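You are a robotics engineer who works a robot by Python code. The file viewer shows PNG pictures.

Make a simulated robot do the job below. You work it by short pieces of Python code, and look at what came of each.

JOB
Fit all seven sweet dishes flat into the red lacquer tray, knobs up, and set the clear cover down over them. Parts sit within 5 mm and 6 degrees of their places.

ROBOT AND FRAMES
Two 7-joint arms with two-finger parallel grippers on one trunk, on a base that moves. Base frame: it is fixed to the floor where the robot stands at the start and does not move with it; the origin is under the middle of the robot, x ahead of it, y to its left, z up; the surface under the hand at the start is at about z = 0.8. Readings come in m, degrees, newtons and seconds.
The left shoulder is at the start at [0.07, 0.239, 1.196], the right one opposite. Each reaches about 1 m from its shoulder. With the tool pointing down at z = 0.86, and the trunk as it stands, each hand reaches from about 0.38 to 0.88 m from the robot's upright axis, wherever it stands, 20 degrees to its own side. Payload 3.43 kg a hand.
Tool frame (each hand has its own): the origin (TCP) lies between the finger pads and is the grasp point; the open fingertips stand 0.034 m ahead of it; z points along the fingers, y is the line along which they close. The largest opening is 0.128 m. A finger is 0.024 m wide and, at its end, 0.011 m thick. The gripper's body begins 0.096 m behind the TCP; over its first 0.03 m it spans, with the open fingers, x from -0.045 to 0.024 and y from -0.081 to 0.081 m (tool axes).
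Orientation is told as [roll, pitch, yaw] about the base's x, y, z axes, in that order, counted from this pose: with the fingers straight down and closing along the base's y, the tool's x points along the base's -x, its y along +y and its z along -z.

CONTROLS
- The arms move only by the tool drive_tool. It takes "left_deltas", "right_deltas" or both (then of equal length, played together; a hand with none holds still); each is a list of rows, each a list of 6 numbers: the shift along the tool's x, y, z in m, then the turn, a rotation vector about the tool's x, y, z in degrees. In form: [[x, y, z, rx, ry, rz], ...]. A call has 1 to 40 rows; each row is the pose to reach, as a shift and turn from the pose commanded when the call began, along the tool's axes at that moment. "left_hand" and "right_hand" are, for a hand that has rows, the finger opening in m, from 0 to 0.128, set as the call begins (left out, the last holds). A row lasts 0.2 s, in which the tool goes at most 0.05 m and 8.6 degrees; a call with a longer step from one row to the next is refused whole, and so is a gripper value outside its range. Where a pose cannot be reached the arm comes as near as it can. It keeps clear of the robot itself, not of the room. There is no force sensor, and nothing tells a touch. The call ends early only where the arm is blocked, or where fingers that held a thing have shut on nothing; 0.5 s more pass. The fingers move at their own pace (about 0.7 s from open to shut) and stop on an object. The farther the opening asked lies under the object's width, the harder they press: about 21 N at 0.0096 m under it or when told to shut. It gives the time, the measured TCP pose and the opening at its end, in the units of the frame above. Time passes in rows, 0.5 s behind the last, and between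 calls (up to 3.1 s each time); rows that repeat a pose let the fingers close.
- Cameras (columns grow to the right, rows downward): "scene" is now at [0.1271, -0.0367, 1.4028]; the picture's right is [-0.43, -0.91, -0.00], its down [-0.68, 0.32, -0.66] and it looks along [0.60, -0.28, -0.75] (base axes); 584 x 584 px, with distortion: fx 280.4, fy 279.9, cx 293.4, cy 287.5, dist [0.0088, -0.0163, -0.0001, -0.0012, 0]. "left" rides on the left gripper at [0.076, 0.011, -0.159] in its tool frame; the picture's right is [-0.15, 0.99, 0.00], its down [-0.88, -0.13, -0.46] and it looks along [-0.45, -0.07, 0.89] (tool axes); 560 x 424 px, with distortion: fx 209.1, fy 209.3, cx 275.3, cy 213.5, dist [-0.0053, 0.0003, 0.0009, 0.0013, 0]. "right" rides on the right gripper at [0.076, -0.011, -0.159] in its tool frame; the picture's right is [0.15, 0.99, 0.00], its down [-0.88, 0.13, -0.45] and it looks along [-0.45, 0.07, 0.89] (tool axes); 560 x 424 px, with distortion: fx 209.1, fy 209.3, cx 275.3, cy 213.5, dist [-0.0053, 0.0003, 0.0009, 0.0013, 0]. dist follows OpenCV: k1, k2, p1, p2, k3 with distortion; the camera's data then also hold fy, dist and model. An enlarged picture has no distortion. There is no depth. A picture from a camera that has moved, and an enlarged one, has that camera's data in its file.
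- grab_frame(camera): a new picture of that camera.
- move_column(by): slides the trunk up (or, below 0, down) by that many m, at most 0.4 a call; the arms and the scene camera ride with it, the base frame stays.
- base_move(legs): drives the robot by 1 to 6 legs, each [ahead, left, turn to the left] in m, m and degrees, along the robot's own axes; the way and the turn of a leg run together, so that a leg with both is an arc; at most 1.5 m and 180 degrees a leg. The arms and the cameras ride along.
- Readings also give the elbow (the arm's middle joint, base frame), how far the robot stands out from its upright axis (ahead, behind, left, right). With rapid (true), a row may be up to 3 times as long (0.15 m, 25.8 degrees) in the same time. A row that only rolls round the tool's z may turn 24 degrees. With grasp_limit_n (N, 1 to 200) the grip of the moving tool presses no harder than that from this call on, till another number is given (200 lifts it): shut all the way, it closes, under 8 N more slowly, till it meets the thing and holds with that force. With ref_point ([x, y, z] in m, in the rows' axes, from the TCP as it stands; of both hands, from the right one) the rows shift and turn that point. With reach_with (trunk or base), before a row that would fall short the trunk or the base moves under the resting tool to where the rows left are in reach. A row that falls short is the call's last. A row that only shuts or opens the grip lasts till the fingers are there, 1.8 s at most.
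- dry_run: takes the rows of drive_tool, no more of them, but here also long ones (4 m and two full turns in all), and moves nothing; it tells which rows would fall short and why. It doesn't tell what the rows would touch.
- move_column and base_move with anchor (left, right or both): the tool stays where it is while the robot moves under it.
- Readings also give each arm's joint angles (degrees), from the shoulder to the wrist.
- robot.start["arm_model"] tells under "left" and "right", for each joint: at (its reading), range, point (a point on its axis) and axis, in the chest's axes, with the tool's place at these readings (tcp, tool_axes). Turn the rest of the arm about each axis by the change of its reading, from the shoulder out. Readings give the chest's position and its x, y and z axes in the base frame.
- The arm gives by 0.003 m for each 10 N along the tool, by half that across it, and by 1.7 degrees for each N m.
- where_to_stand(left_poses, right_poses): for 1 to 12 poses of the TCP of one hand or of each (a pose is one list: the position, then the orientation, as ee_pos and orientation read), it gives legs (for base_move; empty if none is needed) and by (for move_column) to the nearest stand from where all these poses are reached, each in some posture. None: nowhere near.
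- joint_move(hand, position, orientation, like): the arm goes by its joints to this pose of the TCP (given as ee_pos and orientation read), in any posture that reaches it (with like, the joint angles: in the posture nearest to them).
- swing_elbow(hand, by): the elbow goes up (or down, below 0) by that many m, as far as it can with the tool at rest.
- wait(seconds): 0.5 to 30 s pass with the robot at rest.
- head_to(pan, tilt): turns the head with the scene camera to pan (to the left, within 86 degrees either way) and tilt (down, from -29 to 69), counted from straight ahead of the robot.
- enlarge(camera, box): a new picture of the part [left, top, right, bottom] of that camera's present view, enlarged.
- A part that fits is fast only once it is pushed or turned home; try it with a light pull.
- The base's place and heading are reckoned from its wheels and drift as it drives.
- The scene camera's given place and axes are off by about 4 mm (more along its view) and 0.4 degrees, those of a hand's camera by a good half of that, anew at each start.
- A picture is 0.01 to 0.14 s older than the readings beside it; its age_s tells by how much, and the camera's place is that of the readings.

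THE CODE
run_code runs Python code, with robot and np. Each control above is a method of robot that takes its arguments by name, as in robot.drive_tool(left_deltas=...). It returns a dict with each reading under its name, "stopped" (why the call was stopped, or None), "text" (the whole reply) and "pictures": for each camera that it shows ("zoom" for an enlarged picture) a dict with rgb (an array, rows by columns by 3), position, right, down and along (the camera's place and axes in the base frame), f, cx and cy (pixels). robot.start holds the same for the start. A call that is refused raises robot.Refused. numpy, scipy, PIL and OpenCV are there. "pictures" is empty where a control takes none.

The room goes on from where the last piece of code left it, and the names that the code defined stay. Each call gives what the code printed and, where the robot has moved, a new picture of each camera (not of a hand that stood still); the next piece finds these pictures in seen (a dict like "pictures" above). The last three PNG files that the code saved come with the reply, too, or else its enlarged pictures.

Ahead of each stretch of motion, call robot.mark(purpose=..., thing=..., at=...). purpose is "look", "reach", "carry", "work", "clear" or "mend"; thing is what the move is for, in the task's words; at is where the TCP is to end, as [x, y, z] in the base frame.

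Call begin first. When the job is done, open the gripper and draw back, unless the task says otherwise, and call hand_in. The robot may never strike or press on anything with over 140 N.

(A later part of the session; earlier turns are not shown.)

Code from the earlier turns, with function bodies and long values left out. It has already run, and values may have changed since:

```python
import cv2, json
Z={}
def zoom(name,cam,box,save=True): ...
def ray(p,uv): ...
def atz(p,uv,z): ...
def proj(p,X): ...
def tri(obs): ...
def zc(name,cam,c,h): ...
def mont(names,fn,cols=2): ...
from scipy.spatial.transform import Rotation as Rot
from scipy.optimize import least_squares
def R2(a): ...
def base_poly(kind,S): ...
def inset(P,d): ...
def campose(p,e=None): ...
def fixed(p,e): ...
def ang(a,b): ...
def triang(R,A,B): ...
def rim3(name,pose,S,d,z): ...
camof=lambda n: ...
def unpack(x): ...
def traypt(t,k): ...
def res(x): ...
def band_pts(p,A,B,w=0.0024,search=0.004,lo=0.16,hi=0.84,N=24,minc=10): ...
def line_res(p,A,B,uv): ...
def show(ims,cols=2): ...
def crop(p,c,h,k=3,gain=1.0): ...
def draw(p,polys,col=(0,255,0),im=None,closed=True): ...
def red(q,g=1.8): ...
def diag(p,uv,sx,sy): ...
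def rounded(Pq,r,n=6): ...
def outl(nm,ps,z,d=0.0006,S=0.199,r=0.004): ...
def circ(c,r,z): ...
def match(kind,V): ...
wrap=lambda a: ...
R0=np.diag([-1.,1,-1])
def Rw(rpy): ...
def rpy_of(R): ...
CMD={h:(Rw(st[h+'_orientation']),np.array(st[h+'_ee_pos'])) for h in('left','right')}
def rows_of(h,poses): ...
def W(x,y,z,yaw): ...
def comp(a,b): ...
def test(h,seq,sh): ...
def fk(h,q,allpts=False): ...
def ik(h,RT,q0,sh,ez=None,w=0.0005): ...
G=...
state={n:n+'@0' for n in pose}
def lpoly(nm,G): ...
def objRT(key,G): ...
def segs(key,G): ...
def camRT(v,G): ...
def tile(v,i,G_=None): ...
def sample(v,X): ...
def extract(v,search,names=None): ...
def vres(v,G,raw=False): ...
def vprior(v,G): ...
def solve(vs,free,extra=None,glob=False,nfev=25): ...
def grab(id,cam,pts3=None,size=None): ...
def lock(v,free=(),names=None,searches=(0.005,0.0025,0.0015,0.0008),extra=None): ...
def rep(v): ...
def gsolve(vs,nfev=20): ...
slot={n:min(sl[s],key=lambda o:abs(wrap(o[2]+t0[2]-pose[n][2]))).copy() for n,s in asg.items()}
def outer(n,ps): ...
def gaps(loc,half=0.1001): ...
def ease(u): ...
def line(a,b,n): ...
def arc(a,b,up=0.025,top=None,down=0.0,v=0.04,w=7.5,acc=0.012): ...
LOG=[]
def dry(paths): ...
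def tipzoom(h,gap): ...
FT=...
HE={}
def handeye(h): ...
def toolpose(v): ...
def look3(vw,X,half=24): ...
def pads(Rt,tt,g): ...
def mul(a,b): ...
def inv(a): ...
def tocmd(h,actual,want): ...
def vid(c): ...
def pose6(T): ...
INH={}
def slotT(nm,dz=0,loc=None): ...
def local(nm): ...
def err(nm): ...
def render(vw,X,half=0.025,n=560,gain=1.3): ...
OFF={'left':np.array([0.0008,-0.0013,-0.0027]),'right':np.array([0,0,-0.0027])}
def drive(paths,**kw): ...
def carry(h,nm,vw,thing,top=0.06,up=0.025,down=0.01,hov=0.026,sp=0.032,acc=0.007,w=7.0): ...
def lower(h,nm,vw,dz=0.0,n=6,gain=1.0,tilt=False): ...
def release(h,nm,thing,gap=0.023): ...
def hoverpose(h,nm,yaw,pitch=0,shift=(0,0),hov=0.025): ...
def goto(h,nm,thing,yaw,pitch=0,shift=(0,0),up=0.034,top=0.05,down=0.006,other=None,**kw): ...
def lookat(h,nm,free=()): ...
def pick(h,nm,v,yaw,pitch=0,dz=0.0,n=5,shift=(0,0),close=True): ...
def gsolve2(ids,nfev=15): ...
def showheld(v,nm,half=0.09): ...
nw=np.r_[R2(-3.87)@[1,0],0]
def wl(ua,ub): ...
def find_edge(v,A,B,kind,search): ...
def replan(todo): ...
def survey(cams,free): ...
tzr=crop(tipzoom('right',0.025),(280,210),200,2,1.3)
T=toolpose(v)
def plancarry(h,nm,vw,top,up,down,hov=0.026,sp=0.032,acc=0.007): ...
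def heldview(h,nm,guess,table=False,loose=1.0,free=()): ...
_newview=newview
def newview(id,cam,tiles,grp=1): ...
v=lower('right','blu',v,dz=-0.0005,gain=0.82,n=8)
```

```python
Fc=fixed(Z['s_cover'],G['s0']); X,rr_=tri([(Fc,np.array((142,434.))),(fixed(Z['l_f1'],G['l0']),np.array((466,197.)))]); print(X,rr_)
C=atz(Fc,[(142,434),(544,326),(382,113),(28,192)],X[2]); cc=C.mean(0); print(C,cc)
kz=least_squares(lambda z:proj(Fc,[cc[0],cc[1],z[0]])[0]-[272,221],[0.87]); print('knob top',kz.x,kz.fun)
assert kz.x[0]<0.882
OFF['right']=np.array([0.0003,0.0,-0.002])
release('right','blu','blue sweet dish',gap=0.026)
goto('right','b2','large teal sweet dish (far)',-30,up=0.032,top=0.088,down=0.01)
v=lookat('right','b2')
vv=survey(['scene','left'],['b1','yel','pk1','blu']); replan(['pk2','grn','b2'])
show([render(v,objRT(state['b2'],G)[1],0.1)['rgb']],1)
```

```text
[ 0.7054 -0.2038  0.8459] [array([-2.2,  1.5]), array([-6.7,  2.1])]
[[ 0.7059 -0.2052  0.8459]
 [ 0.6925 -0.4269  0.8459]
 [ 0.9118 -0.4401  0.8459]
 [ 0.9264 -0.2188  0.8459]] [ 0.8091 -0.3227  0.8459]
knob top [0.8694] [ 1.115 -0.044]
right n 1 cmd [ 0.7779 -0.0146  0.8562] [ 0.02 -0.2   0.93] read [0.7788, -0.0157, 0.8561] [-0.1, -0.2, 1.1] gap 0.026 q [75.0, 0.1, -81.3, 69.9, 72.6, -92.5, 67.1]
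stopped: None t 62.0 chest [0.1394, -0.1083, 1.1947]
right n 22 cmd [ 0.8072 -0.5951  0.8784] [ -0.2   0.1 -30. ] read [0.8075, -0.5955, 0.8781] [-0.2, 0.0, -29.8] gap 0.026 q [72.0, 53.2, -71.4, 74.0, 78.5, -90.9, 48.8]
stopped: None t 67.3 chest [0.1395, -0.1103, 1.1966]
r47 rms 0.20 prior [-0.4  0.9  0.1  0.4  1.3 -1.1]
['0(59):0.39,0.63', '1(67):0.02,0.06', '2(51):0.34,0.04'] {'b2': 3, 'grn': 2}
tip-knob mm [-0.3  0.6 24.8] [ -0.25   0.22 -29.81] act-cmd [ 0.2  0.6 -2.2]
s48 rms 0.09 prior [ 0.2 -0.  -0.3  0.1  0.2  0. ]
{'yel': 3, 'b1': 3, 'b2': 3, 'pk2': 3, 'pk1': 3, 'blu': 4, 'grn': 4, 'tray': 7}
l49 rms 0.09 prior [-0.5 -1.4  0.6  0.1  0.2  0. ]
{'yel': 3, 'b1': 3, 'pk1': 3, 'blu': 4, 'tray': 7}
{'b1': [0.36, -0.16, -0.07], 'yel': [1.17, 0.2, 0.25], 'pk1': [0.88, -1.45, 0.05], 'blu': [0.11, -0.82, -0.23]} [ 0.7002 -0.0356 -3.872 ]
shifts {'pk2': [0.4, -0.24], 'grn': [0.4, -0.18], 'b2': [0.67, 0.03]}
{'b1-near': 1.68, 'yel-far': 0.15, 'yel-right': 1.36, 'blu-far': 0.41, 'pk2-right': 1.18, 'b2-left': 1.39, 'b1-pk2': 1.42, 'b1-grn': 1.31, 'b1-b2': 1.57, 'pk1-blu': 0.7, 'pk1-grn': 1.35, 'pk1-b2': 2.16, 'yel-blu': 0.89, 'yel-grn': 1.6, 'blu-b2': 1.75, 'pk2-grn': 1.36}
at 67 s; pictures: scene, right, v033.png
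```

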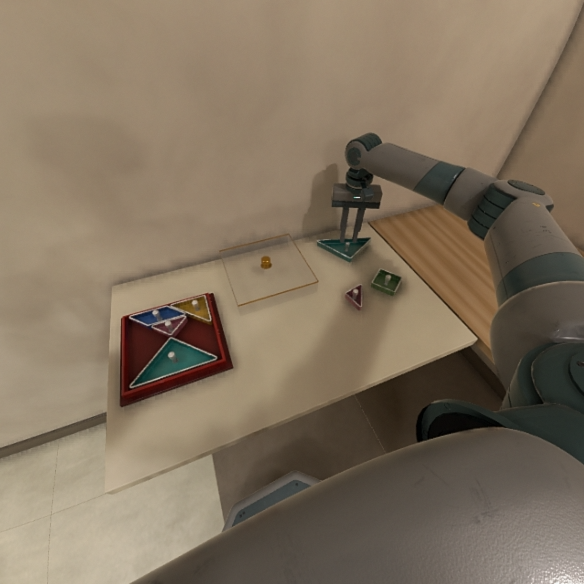

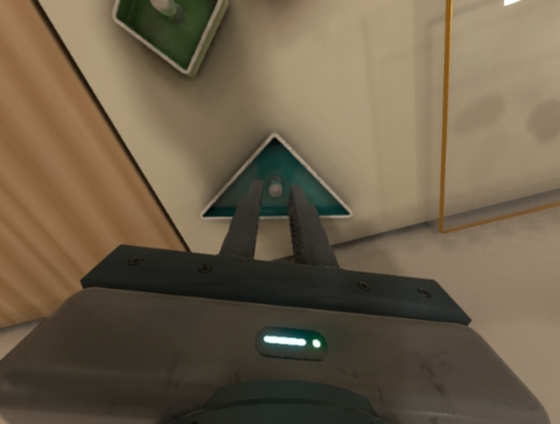

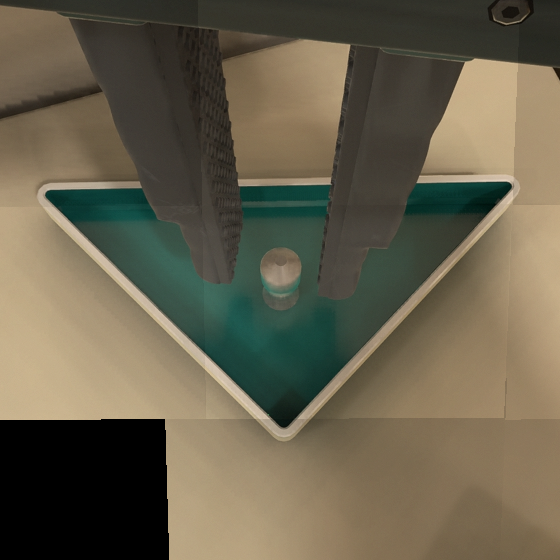

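```python
v=pick('right','b2',v,-30,dz=-0.009,n=5); print((toolpose(v)[1]-CMD['right'][1])*1000)
def plancarry(h,nm,vw,top,up,down,hov=0.026,sp=0.036,acc=0.007):
    act=toolpose(vw); want=mul(slotT(nm,hov),inv(INH[nm])); b=(want[0]@act[0].T@CMD[h][0],want[1]+CMD[h][1]-act[1])
    pth=arc(CMD[h],b,up=up,top=CMD[h][1][2]+top,down=down,v=sp,acc=acc,w=7.0); print(dry({h:pth}))
    for p in pth:
        ps=pose6(mul(p,INH[nm])); O=outer(nm,ps[:3])
        dk=lambda c:-cv2.pointPolygonTest(O.astype(np.float32),(float(c[0]),float(c[1])),True)
        print('%.3f %.3f lift %.3f yaw %.0f wall %.3f coverknob %.3f knobs %.3f'%(*ps[:2],p[1][2]-CMD[h][1][2],rpy_of(p[0])[2],0.961-(O@nw[:2]).max(),dk(cc),min(dk(G[state[n]]) for n in slot if n!=nm)))
plancarry('right','b2',v,0.098,0.045,0.028)
show([render(v,objRT(state['b2'],G)[1],0.11)['rgb']],1)
```

```text
corr mm [  0.1  -0.6 -33.8]
right n 5 cmd [ 0.8073 -0.5957  0.8446] [  0.05  -0.12 -30.19] read [0.8067, -0.5958, 0.8446] [-0.3, 0.3, -30.3] gap 0.026 q [70.0, 52.7, -73.2, 72.6, 78.3, -87.1, 48.7]
stopped: None t 68.8 chest [0.1395, -0.1103, 1.1964]
right n 2 cmd [ 0.8073 -0.5957  0.8446] [  0.05  -0.12 -30.19] read [0.8082, -0.5954, 0.8432] [0.0, -0.1, -30.2] gap 0.0137 q [70.0, 52.8, -73.2, 72.9, 78.1, -86.8, 48.9]
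stopped: None t 69.5 chest [0.1394, -0.1102, 1.1964]
r50 rms 0.07 prior [-0.4 -0.2 -1.7 -0.3  0.9  0.8]
{'b2': ['0(41):0.08,-0.05', '1(71):0.00,0.03', '2(33):-0.03,0.05'], 'grn': 2}
prior dev [-0.3  0.   0.   0.4  0.3 -0.5] {'yel': [1.17, 0.2, 0.25], 'b1': [0.36, -0.16, -0.07], 'pk1': [0.88, -1.45, 0.05], 'blu': [0.11, -0.82, -0.23]}
b2 pose [  0.806   -0.5949 -65.5424   0.8175   0.0376  -0.0696] tool [ 0.8067 -0.5946  0.8403] [ -0.21  -0.04 -30.14] in hand mm [ 0.38 -0.5  22.76] [-35.4    0.28  -0.01]
[-0.674   1.1747 -4.3547]
every row is in reach
0.807 -0.596 lift 0.004 yaw -30 wall 0.052 coverknob 0.209 knobs 0.126
0.807 -0.596 lift 0.015 yaw -30 wall 0.052 coverknob 0.209 knobs 0.126
0.807 -0.596 lift 0.033 yaw -30 wall 0.052 coverknob 0.209 knobs 0.126
0.806 -0.590 lift 0.056 yaw -29 wall 0.054 coverknob 0.202 knobs 0.127
0.801 -0.562 lift 0.070 yaw -24 wall 0.067 coverknob 0.167 knobs 0.125
0.796 -0.528 lift 0.078 yaw -18 wall 0.084 coverknob 0.125 knobs 0.112
0.790 -0.494 lift 0.084 yaw -12 wall 0.098 coverknob 0.083 knobs 0.106
0.784 -0.459 lift 0.088 yaw -6 wall 0.097 coverknob 0.043 knobs 0.109
0.778 -0.424 lift 0.092 yaw -0 wall 0.096 coverknob 0.008 knobs 0.119
0.773 -0.389 lift 0.094 yaw 6 wall 0.097 coverknob 0.012 knobs 0.136
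0.767 -0.354 lift 0.096 yaw 12 wall 0.097 coverknob 0.010 knobs 0.145
0.761 -0.319 lift 0.097 yaw 18 wall 0.099 coverknob 0.000 knobs 0.111
0.755 -0.284 lift 0.098 yaw 24 wall 0.102 coverknob -0.013 knobs 0.081
0.750 -0.249 lift 0.098 yaw 30 wall 0.105 coverknob 0.027 knobs 0.061
0.744 -0.214 lift 0.098 yaw 36 wall 0.110 coverknob 0.069 knobs 0.049
0.738 -0.179 lift 0.097 yaw 42 wall 0.115 coverknob 0.110 knobs 0.031
0.733 -0.144 lift 0.096 yaw 48 wall 0.122 coverknob 0.151 knobs 0.006
0.727 -0.109 lift 0.094 yaw 54 wall 0.129 coverknob 0.188 knobs -0.024
0.721 -0.074 lift 0.091 yaw 60 wall 0.138 coverknob 0.222 knobs -0.004
0.715 -0.039 lift 0.087 yaw 66 wall 0.147 coverknob 0.253 knobs -0.034
0.711 -0.010 lift 0.081 yaw 71 wall 0.156 coverknob 0.278 knobs -0.006
0.707 0.012 lift 0.074 yaw 75 wall 0.164 coverknob 0.299 knobs 0.014
0.705 0.021 lift 0.059 yaw 76 wall 0.167 coverknob 0.308 knobs 0.021
0.705 0.021 lift 0.046 yaw 76 wall 0.167 coverknob 0.308 knobs 0.021
0.705 0.021 lift 0.038 yaw 76 wall 0.167 coverknob 0.308 knobs 0.021
0.705 0.021 lift 0.036 yaw 76 wall 0.167 coverknob 0.308 knobs 0.021
at 70 s; pictures: scene, right, v034.png
```

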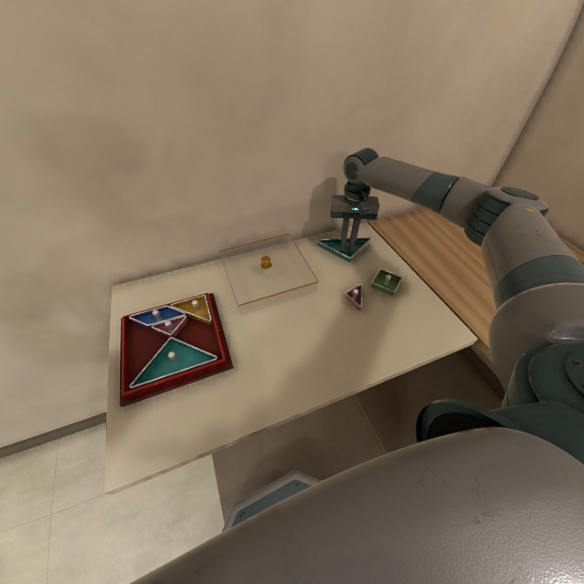

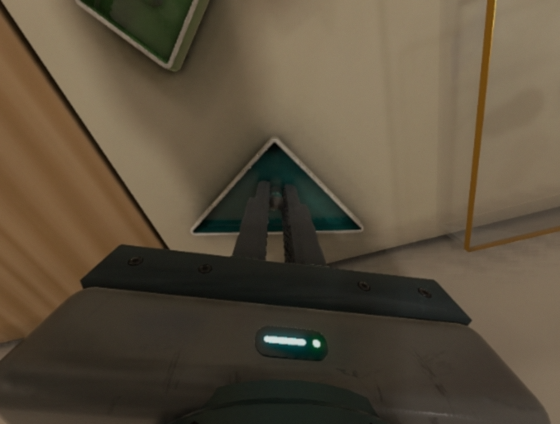

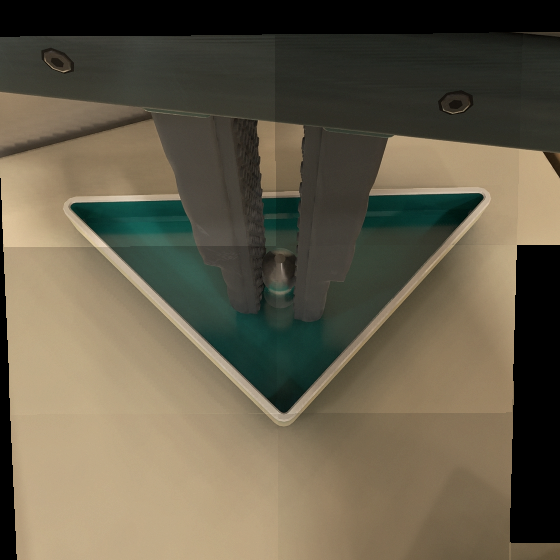

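```python
r=robot.wait(seconds=0.5); print(r['right_finger_gap'],r['right_ee_pos'])
v=heldview('right','b2',objRT(state['b2'],G),table=True); print((toolpose(v)[1]-CMD['right'][1])*1000)
assert r['right_finger_gap']<0.0133
def carry(h,nm,vw,thing,top=0.06,up=0.025,down=0.01,hov=0.027,sp=0.036,acc=0.007,w=7.0,off=np.array([-0.0006,-0.001,-0.0023])):
    act=toolpose(vw); want=mul(slotT(nm,hov),inv(INH[nm]))
    b=(want[0]@act[0].T@CMD[h][0],want[1]-off)
    pth=arc(CMD[h],b,up=up,top=CMD[h][1][2]+top,down=down,v=sp,acc=acc,w=w); d=dry({h:pth}); assert d=='every row is in reach',d
    robot.mark(purpose='carry',thing=thing,at=[float(x) for x in b[1]-[0,0,hov]])
    r=drive({h:pth})
    vw=heldview(h,nm,slotT(nm,hov),loose=2); print('err',err(nm),'act-cmd',((toolpose(vw)[1]-CMD[h][1])*1000).round(1)); return vw
v=carry('right','b2',v,'large teal sweet dish (far)',top=0.098,up=0.045,down=0.028)
showheld(v,'b2',0.12)
```

```text
0.0137 [0.8082, -0.5954, 0.8432]
r51 rms 0.07 prior [-0.4 -0.3 -1.7 -0.3  0.9  0.7]
{'b2': ['0(42):0.07,-0.05', '1(68):0.00,0.03', '2(33):-0.02,0.05'], 'grn': 2}
prior dev [ 0.  -0.  -0.   0.4  0.2 -0.4] {'yel': [1.17, 0.2, 0.25], 'b1': [0.36, -0.16, -0.07], 'pk1': [0.88, -1.45, 0.05], 'blu': [0.11, -0.82, -0.23]}
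b2 pose [  0.8061  -0.5949 -65.5539   0.8175   0.0313  -0.0666] tool [ 0.8067 -0.5946  0.8403] [ -0.21  -0.04 -30.15] in hand mm [ 0.39 -0.51 22.75] [-35.41   0.27   0.  ]
[-0.6562  1.1345 -4.3682]
Traceback (most recent call last):
  File "code54", line 4, in <module>
    assert r['right_finger_gap']<0.0133
           ^^^^^^^^^^^^^^^^^^^^^^^^^^^^
AssertionError
at 70 s; pictures: scene, 775_zoom.png, 776_zoom.png, 777_zoom.png
```

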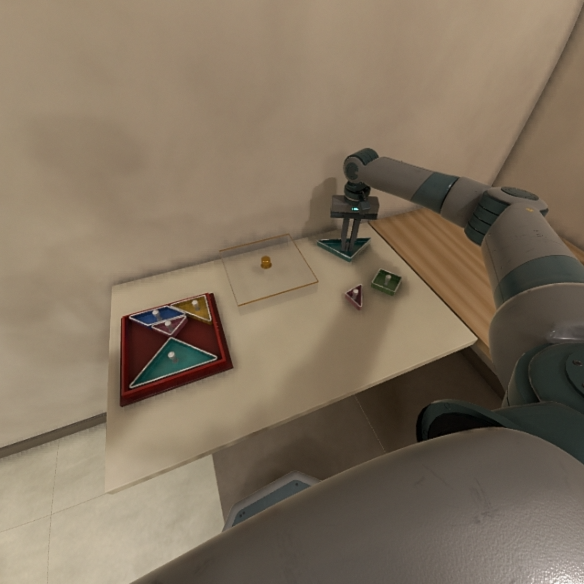

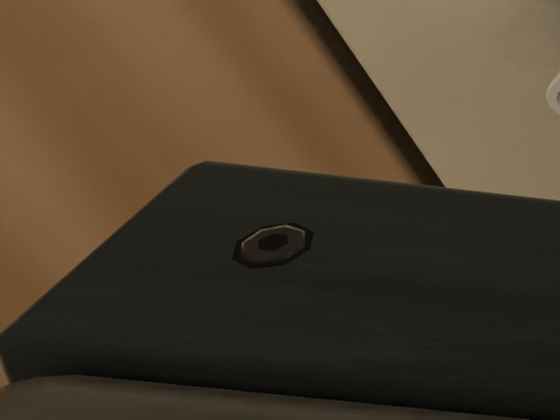

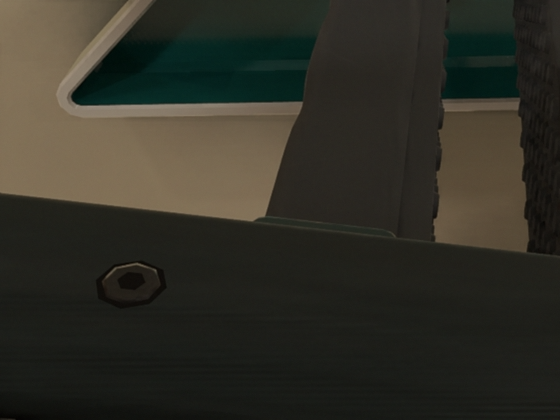

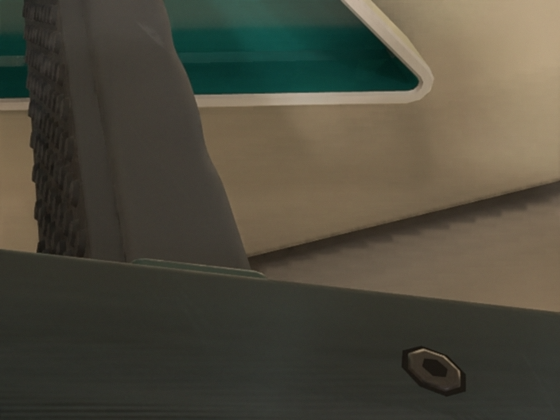

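```python
def carry(h,nm,vw,thing,top=0.06,up=0.025,down=0.01,hov=0.027,sp=0.036,acc=0.007,w=7.0,off=np.array([-0.0006,-0.001,-0.0023])):
    act=toolpose(vw); want=mul(slotT(nm,hov),inv(INH[nm]))
    b=(want[0]@act[0].T@CMD[h][0],want[1]-off)
    pth=arc(CMD[h],b,up=up,top=CMD[h][1][2]+top,down=down,v=sp,acc=acc,w=w); d=dry({h:pth}); assert d=='every row is in reach',d
    robot.mark(purpose='carry',thing=thing,at=[float(x) for x in b[1]-[0,0,hov]])
    r=drive({h:pth})
    vw=heldview(h,nm,slotT(nm,hov),loose=2); print('err',err(nm),'act-cmd',((toolpose(vw)[1]-CMD[h][1])*1000).round(1)); return vw
robot.mark(purpose='carry',thing='large teal sweet dish (far)',at=[0.705,0.022,0.853])
r=drive({'right':line(CMD['right'],(CMD['right'][0],CMD['right'][1]+[0,0,0.012]),3)})
I0=INH['b2']; v=heldview('right','b2',objRT(state['b2'],G),loose=3)
assert np.linalg.norm(INH['b2'][1]-I0[1])<0.001 and G[state['b2']][3]>0.825 and sum(o[0]=='b2' for o in v['obs'])>=2
v=carry('right','b2',v,'large teal sweet dish (far)',top=0.086,up=0.033,down=0.028)
showheld(v,'b2',0.12)
```

```text
right n 3 cmd [ 0.8073 -0.5957  0.8566] [  0.05  -0.12 -30.19] read [0.8081, -0.5953, 0.8564] [-0.2, -0.1, -30.3] gap 0.0137 q [70.8, 53.2, -72.8, 73.6, 78.3, -88.1, 49.2]
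stopped: None t 71.0 chest [0.1396, -0.1104, 1.1964]
r52 rms 0.07 prior [-1.4  0.8 -0.5  0.9  0.7  0.2]
{'b2': ['0(49):-0.07,0.15', '1(71):0.05,-0.03', '2(41):0.05,-0.04'], 'grn': 2}
l53 rms 0.09 prior [-0.5 -1.4  0.6  0.1  0.2  0.1]
{'yel': 3, 'b1': 3, 'pk1': 3, 'blu': 4, 'tray': 7}
s54 rms 0.11 prior [ 0.1  0.1 -0.3 -0.   0.2  0. ]
{'yel': 3, 'b1': 3, 'b2': ['0(66):-0.03,-0.09', '1(45):-0.53,0.01', '2(46):-0.14,0.08'], 'pk2': 3, 'pk1': 3, 'blu': 4, 'grn': 4, 'tray': 7}
prior dev [-0.   0.2 -0.   0.4  0.1  0.1] {'yel': [1.19, 0.22, 0.25], 'b1': [0.36, -0.16, -0.06], 'pk1': [0.9, -1.43, 0.03], 'blu': [0.12, -0.82, -0.23]}
b2 pose [  0.8064  -0.5948 -65.7246   0.8307  -0.1288   0.1556] tool [ 0.8069 -0.5946  0.8535] [ -0.22  -0.06 -30.12] in hand mm [ 0.37 -0.35 22.72] [-35.6    0.03   0.13]
right n 26 cmd [0.7051 0.0239 0.8794] [ 0.24 -0.19 76.66] read [0.7055, 0.0246, 0.881] [0.3, -0.2, 76.7] gap 0.0137 q [77.4, -1.4, -84.4, 81.5, 76.6, -93.6, 5.1]
stopped: None t 77.2 chest [0.1385, -0.1086, 1.1941]
r55 rms 0.18 prior [ 0.6 -2.8  1.  -0.2  0.1  0.2]
{'yel': 2, 'b1': 3, 'b2': ['0(77):-0.00,-0.01', '1(71):-0.01,-0.01', '2(72):-0.02,-0.02'], 'pk1': 3, 'blu': 4, 'tray': 6}
l56 rms 0.10 prior [-1.3 -2.2 -0.1  1.  -0.1 -0.7]
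{'yel': 2, 'b1': 2, 'b2': ['0(45):0.01,0.06', '1(114):0.09,0.01', '2(69):0.02,-0.00'], 'blu': 2, 'tray': 7}
s57 rms 0.13 prior [ 0.1  0.1 -0.2 -0.1  0.1  0.2]
{'yel': 3, 'b1': 3, 'b2': ['0(42):-0.06,0.01', '1(66):0.03,-0.03', '2(77):0.00,0.13'], 'pk1': 2, 'blu': 3, 'tray': 6}
prior dev [-2.1  0.1  3.1  0.1  0.1 -0.1] {'yel': [1.28, 0.36, 0.3], 'b1': [0.29, -0.25, -0.06], 'pk1': [1.03, -1.54, 0.07], 'blu': [0.15, -0.86, -0.23]}
b2 pose [ 0.7055  0.0248 41.2028  0.8532 -0.0545  0.2504] tool [0.7051 0.0239 0.8778] [ 0.23 -0.06 76.74] in hand mm [-0.91 -0.31 24.59] [-35.54   0.     0.17]
err [0.48 2.32 0.07] act-cmd [-0.1  0.  -1.6]
at 77 s; pictures: scene, right, v035.png
```

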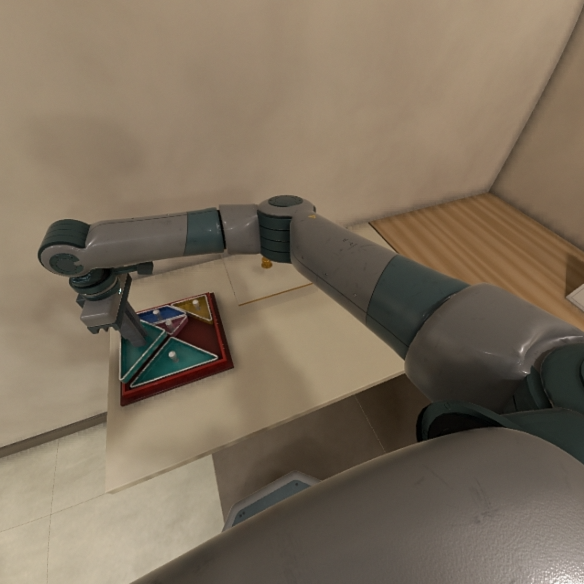

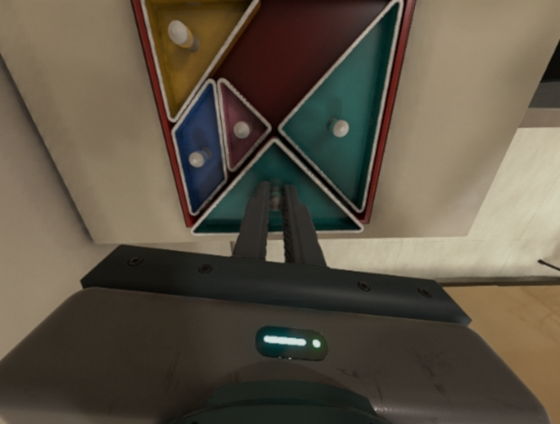

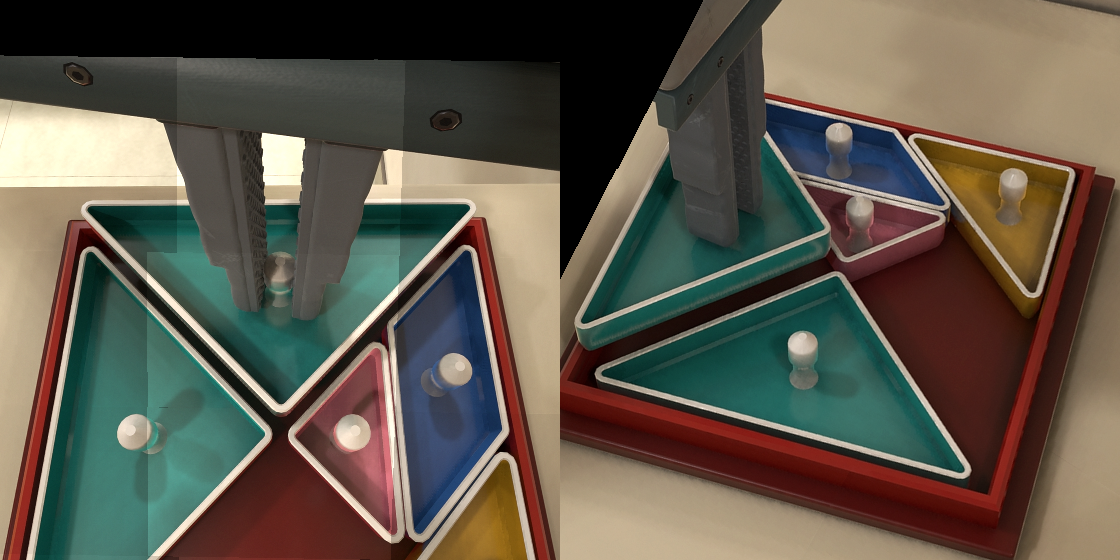

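```python
v=heldview('right','b2',slotT('b2',0.026),loose=2); print(err('b2'))
v=lower('right','b2',v,dz=-0.0004,gain=0.9,n=8); showheld(v,'b2',0.12)
```

```text
r58 rms 0.18 prior [ 0.6 -2.9  1.  -0.1  0.1  0.2]
{'yel': 2, 'b1': 3, 'b2': ['0(77):0.00,0.00', '1(71):-0.01,0.01', '2(73):0.00,-0.01'], 'pk1': 3, 'blu': 4, 'tray': 6}
l59 rms 0.10 prior [-1.3 -2.1 -0.2  1.  -0.1 -0.7]
{'yel': 2, 'b1': 2, 'b2': ['0(45):0.04,0.07', '1(114):0.10,0.01', '2(70):0.02,0.02'], 'blu': 2, 'tray': 7}
s60 rms 0.14 prior [ 0.1  0.1 -0.3 -0.1  0.1  0.2]
{'yel': 3, 'b1': 3, 'b2': ['0(42):-0.04,0.02', '1(66):0.04,-0.03', '2(77):-0.00,0.10'], 'pk1': 2, 'blu': 3, 'tray': 6}
prior dev [-0.   0.   0.1  0.  -0.   0. ] {'yel': [1.3, 0.37, 0.31], 'b1': [0.29, -0.27, -0.06], 'pk1': [1.04, -1.58, 0.12], 'blu': [0.16, -0.88, -0.23]}
b2 pose [ 0.7055  0.0248 41.2016  0.8532 -0.0194  0.2457] tool [0.7051 0.0239 0.8778] [ 0.24 -0.07 76.75] in hand mm [-0.94 -0.31 24.67] [-35.54  -0.     0.15]
[0.5  2.31 0.07]
right n 8 cmd [0.7046 0.0218 0.8532] [ 0.24 -0.19 76.59] read [0.7034, 0.0225, 0.8549] [0.1, -0.2, 76.5] gap 0.0137 q [75.3, -1.0, -85.6, 81.3, 74.7, -92.0, 4.9]
stopped: None t 79.1 chest [0.1384, -0.1087, 1.1941]
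r61 rms 0.15 prior [ 1.6 -3.5 -0.6  0.4  1.3  0.3]
{'yel': 2, 'b1': 3, 'b2': ['0(77):-0.02,0.04', '1(71):-0.00,0.01', '2(59):0.26,-0.04'], 'pk1': 3, 'blu': 4, 'tray': 8}
l62 rms 0.10 prior [-1.3 -2.1 -0.1  1.  -0.1 -0.5]
{'yel': 2, 'b1': 2, 'b2': ['0(50):-0.01,0.10', '1(114):0.05,0.00', '2(70):-0.02,0.00'], 'blu': 4, 'tray': 7}
s63 rms 0.13 prior [ 0.   0.1 -0.5 -0.1  0.   0.2]
{'yel': 3, 'b1': 3, 'b2': ['0(41):-0.11,-0.06', '1(72):0.04,-0.09', '2(77):-0.09,-0.00'], 'pk1': 3, 'blu': 3, 'tray': 7}
prior dev [-0.1 -0.1  0.   0.2 -0.3  0. ] {'yel': [1.3, 0.34, 0.29], 'b1': [0.28, -0.29, -0.07], 'pk1': [0.97, -1.42, 0.12], 'blu': [0.15, -0.88, -0.25]}
b2 pose [ 0.7039  0.0218 41.172   0.8277  0.0185  0.1932] tool [0.7034 0.0209 0.8524] [ 0.23 -0.04 76.73] in hand mm [-0.96 -0.33 24.68] [-35.56  -0.04   0.07]
err [-0.89 -0.76  0.04] dz 0.35 act-cmd [-1.1 -0.9 -0.8]
at 79 s; pictures: scene, right, v036.png
```

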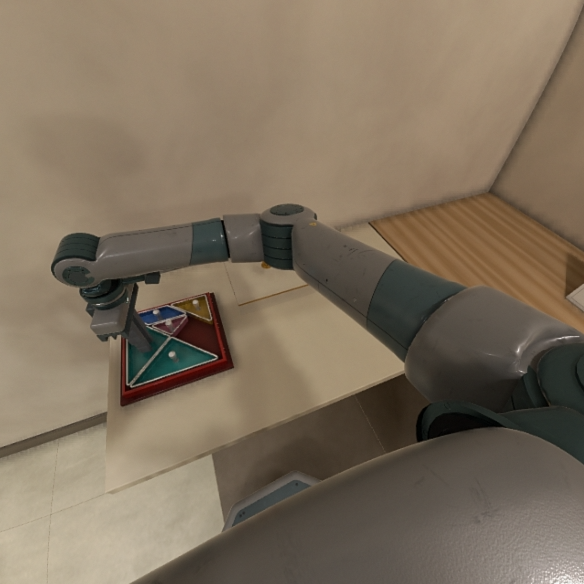

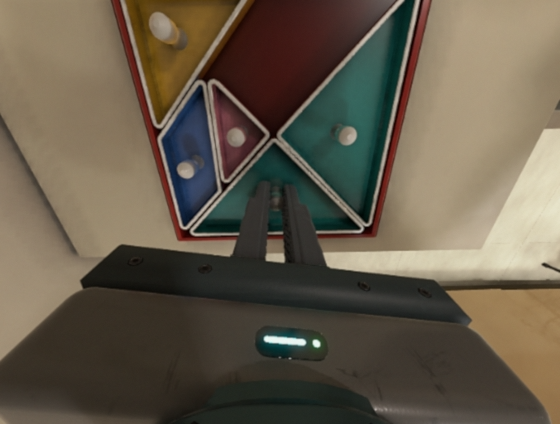

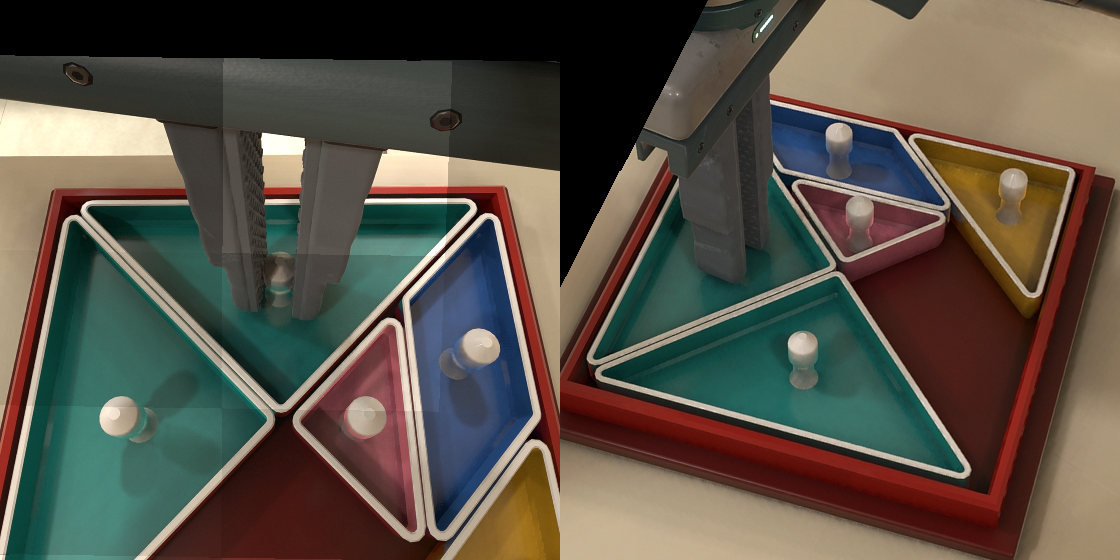

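```python
release('right','b2','large teal sweet dish (far)',gap=0.026)
OFF['right']=np.array([0.0004,0.0007,-0.002])
goto('right','grn','green square sweet dish',28,up=0.032,top=0.055,down=0.01)
v=lookat('right','grn')
vv=survey(['scene','left'],['b1','yel','pk1','blu','b2']); replan(['pk2','grn'])
show([render(v,objRT(state['grn'],G)[1],0.07)['rgb']],1)
```

```text
right n 1 cmd [0.7046 0.0218 0.8532] [ 0.24 -0.19 76.59] read [0.7057, 0.0216, 0.8533] [0.1, -0.2, 76.5] gap 0.0264 q [75.3, -1.1, -85.7, 81.1, 74.6, -91.9, 4.7]
stopped: None t 79.6 chest [0.1384, -0.1086, 1.1941]
right n 23 cmd [ 0.6345 -0.6204  0.8784] [-0.2  0.1 28. ] read [0.6338, -0.6205, 0.8789] [0.0, 0.3, 28.1] gap 0.0264 q [66.9, 76.9, -74.8, 107.6, 82.7, -84.6, 2.3]
stopped: None t 85.4 chest [0.1375, -0.1118, 1.1949]
r64 rms 0.02 prior [ 0.1 -1.   0.4  0.4  0.2  0.2]
['0(39):-0.01,0.04', '1(33):0.01,0.05', '2(24):0.04,0.05', '3(48):-0.01,0.02'] {'pk2': 3, 'grn': 4}
tip-knob mm [-1.4  1.3 25.2] [-0.02  0.28 28.1 ] act-cmd [-0.8  2.1 -1.8]
s65 rms 0.11 prior [ 0.  -0.2 -0.1  0.2  0.2  0. ]
{'yel': 3, 'b1': 3, 'b2': 3, 'pk2': 3, 'pk1': 3, 'blu': 4, 'grn': 4, 'tray': 7}
l66 rms 0.08 prior [ 0.4 -1.2  0.7  0.8 -0.3 -0.5]
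{'yel': 3, 'b1': 3, 'b2': 3, 'pk1': 3, 'blu': 4, 'tray': 7}
{'b1': [0.32, -0.24, -0.07], 'yel': [1.21, 0.17, 0.26], 'pk1': [0.88, -1.46, 0.08], 'blu': [0.13, -0.82, -0.21], 'b2': [-0.91, -0.59, -0.04]} [ 0.7002 -0.0356 -3.872 ]
shifts {'pk2': [0.41, -0.25], 'grn': [0.42, -0.21]}
{'b1-near': 1.63, 'b2-left': 1.93, 'yel-far': 0.1, 'yel-right': 1.33, 'blu-far': 0.41, 'pk2-right': 1.17, 'b1-b2': 0.65, 'b1-pk2': 1.41, 'b1-grn': 1.33, 'b2-pk1': 2.35, 'b2-blu': 1.95, 'pk1-blu': 0.73, 'pk1-grn': 1.34, 'yel-blu': 0.93, 'yel-grn': 1.62, 'pk2-grn': 1.35}
at 85 s; pictures: scene, right, v037.png
```

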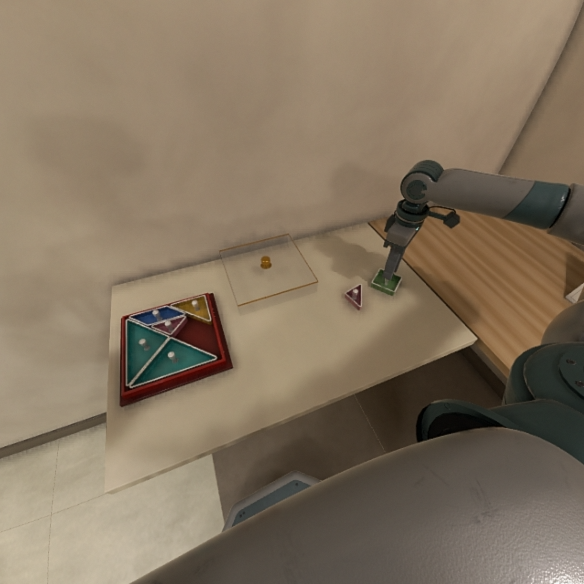

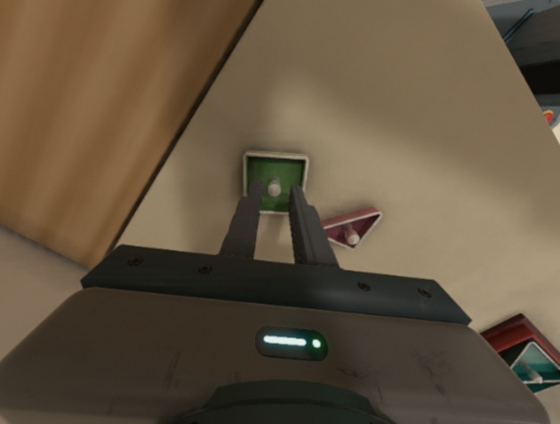

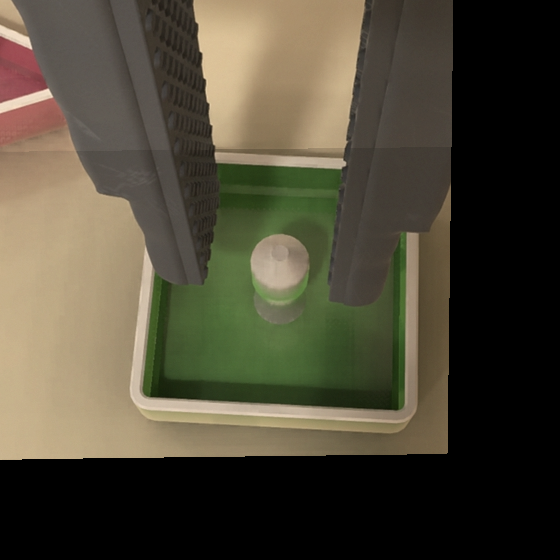

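```python
v=pick('right','grn',v,28,dz=-0.008,n=5); print((toolpose(v)[1]-CMD['right'][1])*1000)
assert 0.012<LOG[-1]['right_finger_gap']<0.0142 and 0.022<INH['grn'][1][2]<0.03
v=carry('right','grn',v,'green square sweet dish',top=0.072,up=0.035,down=0.022,off=np.array([-0.0006,-0.0006,-0.002]))
showheld(v,'grn',0.1)
```

```text
corr mm [  1.2  -1.4 -33.2]
right n 5 cmd [ 0.6359 -0.6218  0.8452] [-0.18 -0.18 27.9 ] read [0.6364, -0.6213, 0.8452] [0.0, 0.3, 28.1] gap 0.0264 q [64.7, 75.8, -77.3, 105.4, 80.8, -80.3, 1.7]
stopped: None t 86.8 chest [0.1381, -0.1104, 1.1962]
right n 2 cmd [ 0.6359 -0.6218  0.8452] [-0.18 -0.18 27.9 ] read [0.6361, -0.6208, 0.8452] [-0.4, 0.0, 28.0] gap 0.013 q [64.6, 76.0, -77.3, 105.8, 80.4, -80.0, 2.0]
stopped: None t 87.6 chest [0.1381, -0.1104, 1.1962]
r67 rms 0.10 prior [ 0.2  0.3 -1.1  0.4  0.1 -0. ]
{'pk2': 3, 'grn': ['0(41):0.02,0.02', '1(14):0.02,0.01', '2(28):0.36,-0.03', '3(47):-0.02,0.04']}
prior dev [ 0.1 -0.2 -0.   0.6  0.2 -0.2] {'yel': [1.21, 0.17, 0.26], 'b1': [0.32, -0.24, -0.07], 'b2': [-0.91, -0.59, -0.04], 'pk1': [0.88, -1.46, 0.08], 'blu': [0.13, -0.82, -0.21]}
grn pose [ 0.6356 -0.6206 32.4102  0.8176  0.0352 -0.026 ] tool [ 0.6366 -0.6196  0.8424] [-0.29  0.06 28.14] in hand mm [ 1.29 -0.26 24.82] [ 4.27  0.31 -0.1 ]
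[ 0.7204  2.1677 -2.8294]
right n 23 cmd [ 0.6987 -0.0836  0.8812] [-0.2  -0.14 36.62] read [0.6994, -0.0824, 0.8806] [0.0, -0.3, 36.6] gap 0.013 q [75.1, 12.9, -81.9, 96.7, 75.7, -95.7, 45.5]
stopped: None t 93.4 chest [0.1395, -0.1083, 1.1962]
r68 rms 0.22 prior [-0.1 -2.7  0.   0.4  1.6  0.4]
{'yel': 3, 'b1': 3, 'b2': 2, 'pk1': 1, 'blu': 1, 'grn': ['0(41):0.63,0.23', '2(34):0.28,0.18', '3(48):0.02,0.05'], 'tray': 8}
l69 rms 0.09 prior [-0.6 -1.9 -0.   0.4  0.6 -0.6]
{'yel': 3, 'b1': 3, 'b2': 3, 'pk1': 3, 'blu': 4, 'grn': ['0(15):0.03,0.04', '1(48):0.18,0.08', '2(48):0.01,-0.06', '3(31):0.00,-0.08'], 'tray': 7}
s70 rms 0.12 prior [ 0.4  0.  -0.3  0.1  0.4 -0. ]
{'yel': 2, 'b1': 3, 'b2': 3, 'pk2': 3, 'pk1': 2, 'blu': 3, 'grn': ['0(31):0.09,0.06', '1(17):0.06,-0.01', '2(48):0.13,0.03', '3(48):0.14,0.02'], 'tray': 7}
prior dev [-0.1  0.2  0.3  0.7 -0.1  0.2] {'yel': [1.21, 0.25, 0.34], 'b1': [0.32, -0.2, -0.07], 'b2': [-0.9, -0.59, -0.04], 'pk1': [0.93, -1.42, 0.11], 'blu': [0.12, -0.8, -0.19]}
grn pose [ 0.6987 -0.084  40.5908  0.8535  0.3488 -0.1603] tool [ 0.6996 -0.0833  0.8785] [ 0.17 -0.19 36.54] in hand mm [ 1.25 -0.12 24.98] [ 4.05  0.02 -0.14]
err [ 1.29  1.46 -0.54] act-cmd [ 0.9  0.4 -2.7]
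at 93 s; pictures: scene, right, v038.png
```

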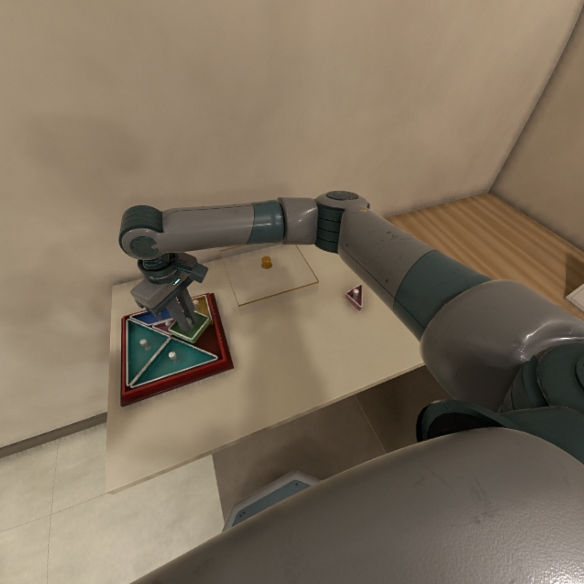

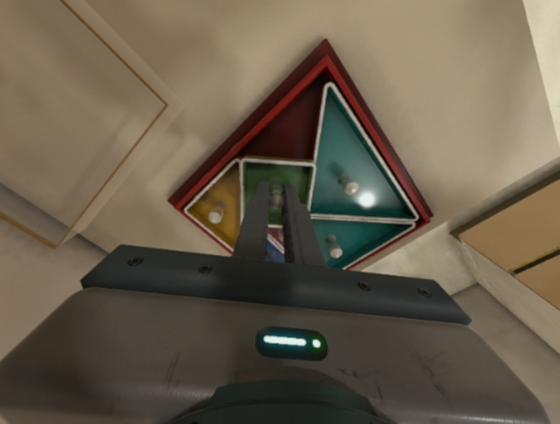

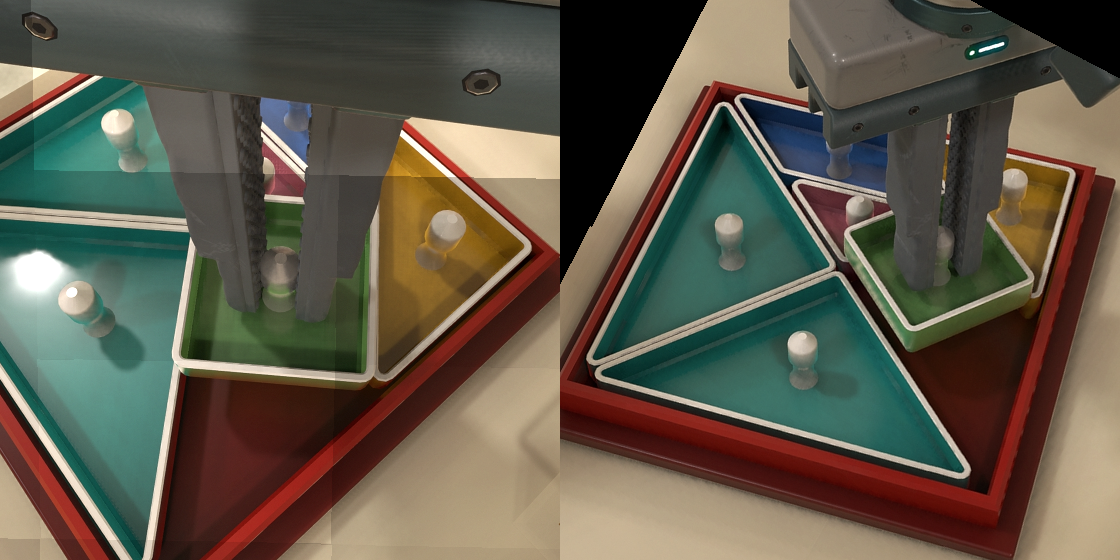

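```python
v=lower('right','grn',v,dz=-0.0005,gain=0.6,n=8); showheld(v,'grn',0.1)
```

```text
right n 8 cmd [ 0.6979 -0.0845  0.8545] [-0.2  -0.14 37.16] read [0.6984, -0.0845, 0.8559] [-0.2, 0.3, 37.0] gap 0.013 q [73.3, 12.9, -83.3, 95.7, 73.9, -94.5, 44.4]
stopped: None t 95.3 chest [0.1395, -0.1083, 1.1962]
r71 rms 0.08 prior [-0.1 -1.5 -0.2 -0.3  1.5 -0.5]
{'yel': 3, 'b1': 3, 'b2': 2, 'pk1': 1, 'grn': ['0(42):0.16,0.07', '2(34):0.35,0.29', '3(48):0.01,0.09'], 'tray': 6}
l72 rms 0.08 prior [-0.6 -1.9 -0.   0.3  0.6 -0.6]
{'yel': 3, 'b1': 3, 'b2': 3, 'pk1': 3, 'blu': 4, 'grn': ['0(18):0.02,0.02', '1(48):0.16,0.08', '2(48):0.01,-0.04', '3(37):0.00,-0.06'], 'tray': 7}
s73 rms 0.12 prior [ 0.5 -0.1 -0.3  0.1  0.4  0. ]
{'yel': 3, 'b1': 3, 'b2': 3, 'pk2': 3, 'pk1': 3, 'blu': 3, 'grn': ['0(30):0.11,0.03', '1(16):0.05,0.02', '2(48):0.13,0.05', '3(48):0.10,0.01'], 'tray': 7}
prior dev [-0.1 -0.3  0.1  0.1  0.1 -0.1] {'yel': [1.21, 0.25, 0.29], 'b1': [0.31, -0.21, -0.06], 'b2': [-0.94, -0.58, -0.04], 'pk1': [0.91, -1.41, 0.12], 'blu': [0.1, -0.79, -0.18]}
grn pose [ 0.697  -0.0862 41.1539  0.8281 -0.1761  0.0977] tool [ 0.6979 -0.0852  0.8531] [-0.07  0.29 37.03] in hand mm [ 1.23 -0.21 25.02] [ 4.13 -0.01 -0.11]
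err [-0.27 -0.87  0.03] dz 0.74 act-cmd [ 0.  -0.7 -1.4]
at 95 s; pictures: scene, right, v039.png
```

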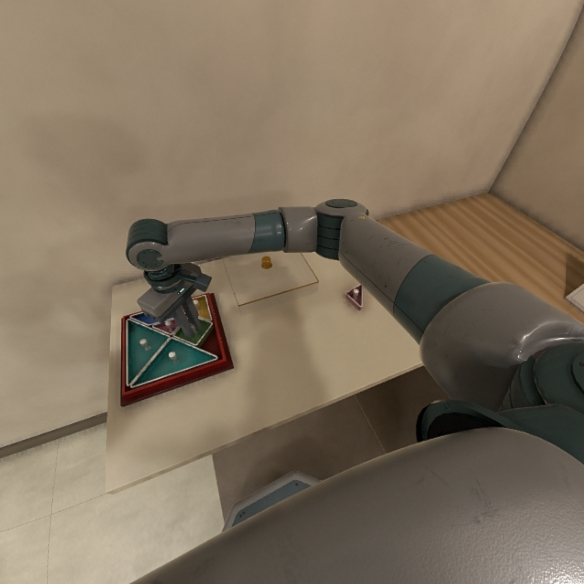

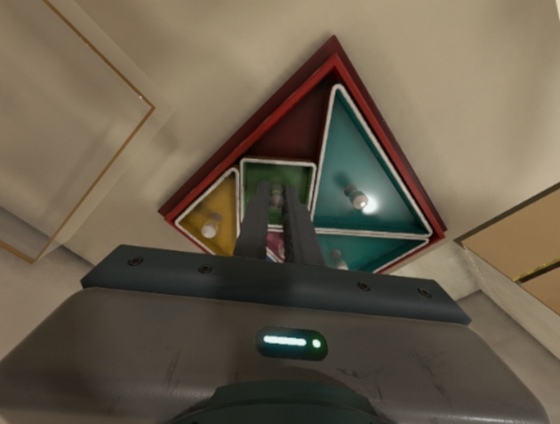

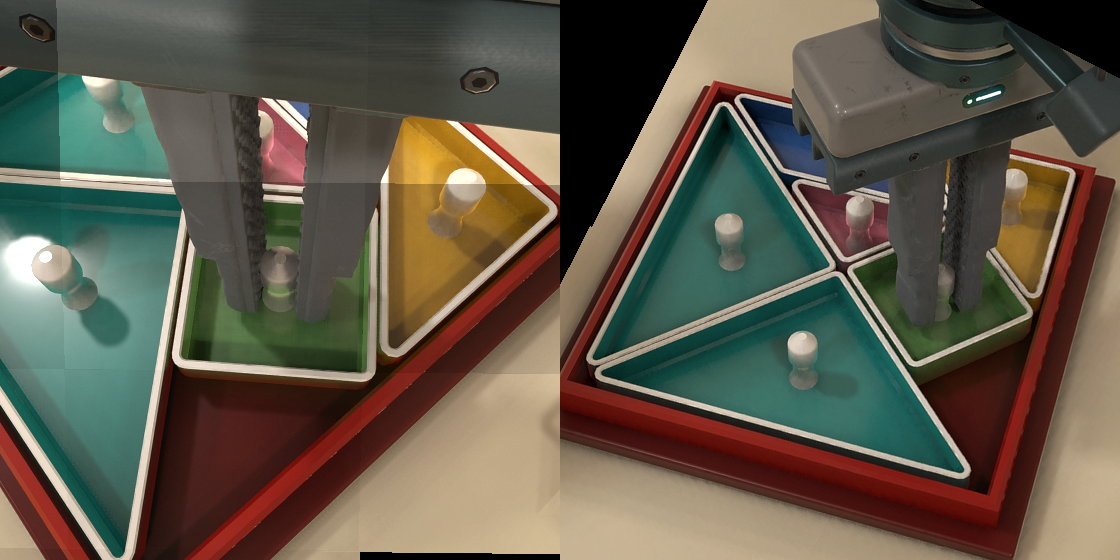

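```python
release('right','grn','green square sweet dish',gap=0.024)
OFF['right']=np.array([0.0003,0.0013,-0.002])
goto('right','pk2','small pink sweet dish (right)',36,up=0.032,top=0.052,down=0.008)
v=lookat('right','pk2')
vv=survey(['scene','left'],['b1','yel','pk1','blu','b2','grn']); replan(['pk2'])
show([render(v,objRT(state['pk2'],G)[1],0.06)['rgb']],1)
```

```text
right n 1 cmd [ 0.6979 -0.0845  0.8545] [-0.2  -0.14 37.16] read [0.698, -0.0844, 0.8558] [0.1, -0.1, 37.1] gap 0.0241 q [73.1, 13.1, -83.2, 96.1, 73.7, -94.2, 44.4]
stopped: None t 95.8 chest [0.1394, -0.1084, 1.1963]
right n 17 cmd [ 0.629  -0.5081  0.8784] [-0.2  0.1 36. ] read [0.6285, -0.51, 0.879] [-0.3, 0.0, 36.0] gap 0.0241 q [69.8, 69.3, -78.0, 118.2, 80.1, -87.2, 12.4]
stopped: None t 99.6 chest [0.1375, -0.1108, 1.1944]
r74 rms 0.16 prior [ 0.3 -0.8 -0.3 -0.5  0.1 -0.6]
['0(17):0.39,-0.09', '1(48):0.01,-0.00', '2(27):-0.01,0.01'] {'pk2': 3}
tip-knob mm [-1.  -1.6 25.7] [-0.23  0.19 36.12] act-cmd [-0.7 -0.2 -1.3]
s75 rms 0.08 prior [ 0.5 -0.2 -0.3  0.2  0.4  0.1]
{'yel': 3, 'b1': 3, 'b2': 3, 'pk2': 2, 'pk1': 3, 'blu': 4, 'grn': 4, 'tray': 7}
l76 rms 0.08 prior [-1.1 -3.   0.2  0.1  0.   0.2]
{'yel': 3, 'b1': 3, 'b2': 3, 'pk1': 3, 'blu': 4, 'grn': 4, 'tray': 7}
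{'b1': [0.34, -0.25, -0.07], 'yel': [1.26, 0.22, 0.29], 'pk1': [0.93, -1.45, 0.08], 'blu': [0.17, -0.79, -0.22], 'b2': [-0.86, -0.59, -0.01], 'grn': [0.02, -0.9, 0.26]} [ 0.7002 -0.0356 -3.872 ]
shifts {'pk2': [-0.11, -0.48]}
{'b1-near': 1.66, 'b2-left': 1.96, 'yel-far': 0.03, 'yel-right': 1.34, 'grn-right': 2.26, 'blu-far': 0.37, 'pk2-right': 0.94, 'b1-b2': 0.64, 'b1-grn': 1.81, 'b1-pk2': 1.18, 'b2-pk1': 2.34, 'b2-blu': 1.94, 'pk1-grn': 1.97, 'pk1-blu': 0.72, 'yel-grn': 1.12, 'yel-blu': 0.89, 'grn-pk2': 1.12}
at 100 s; pictures: scene, right, v040.png
```

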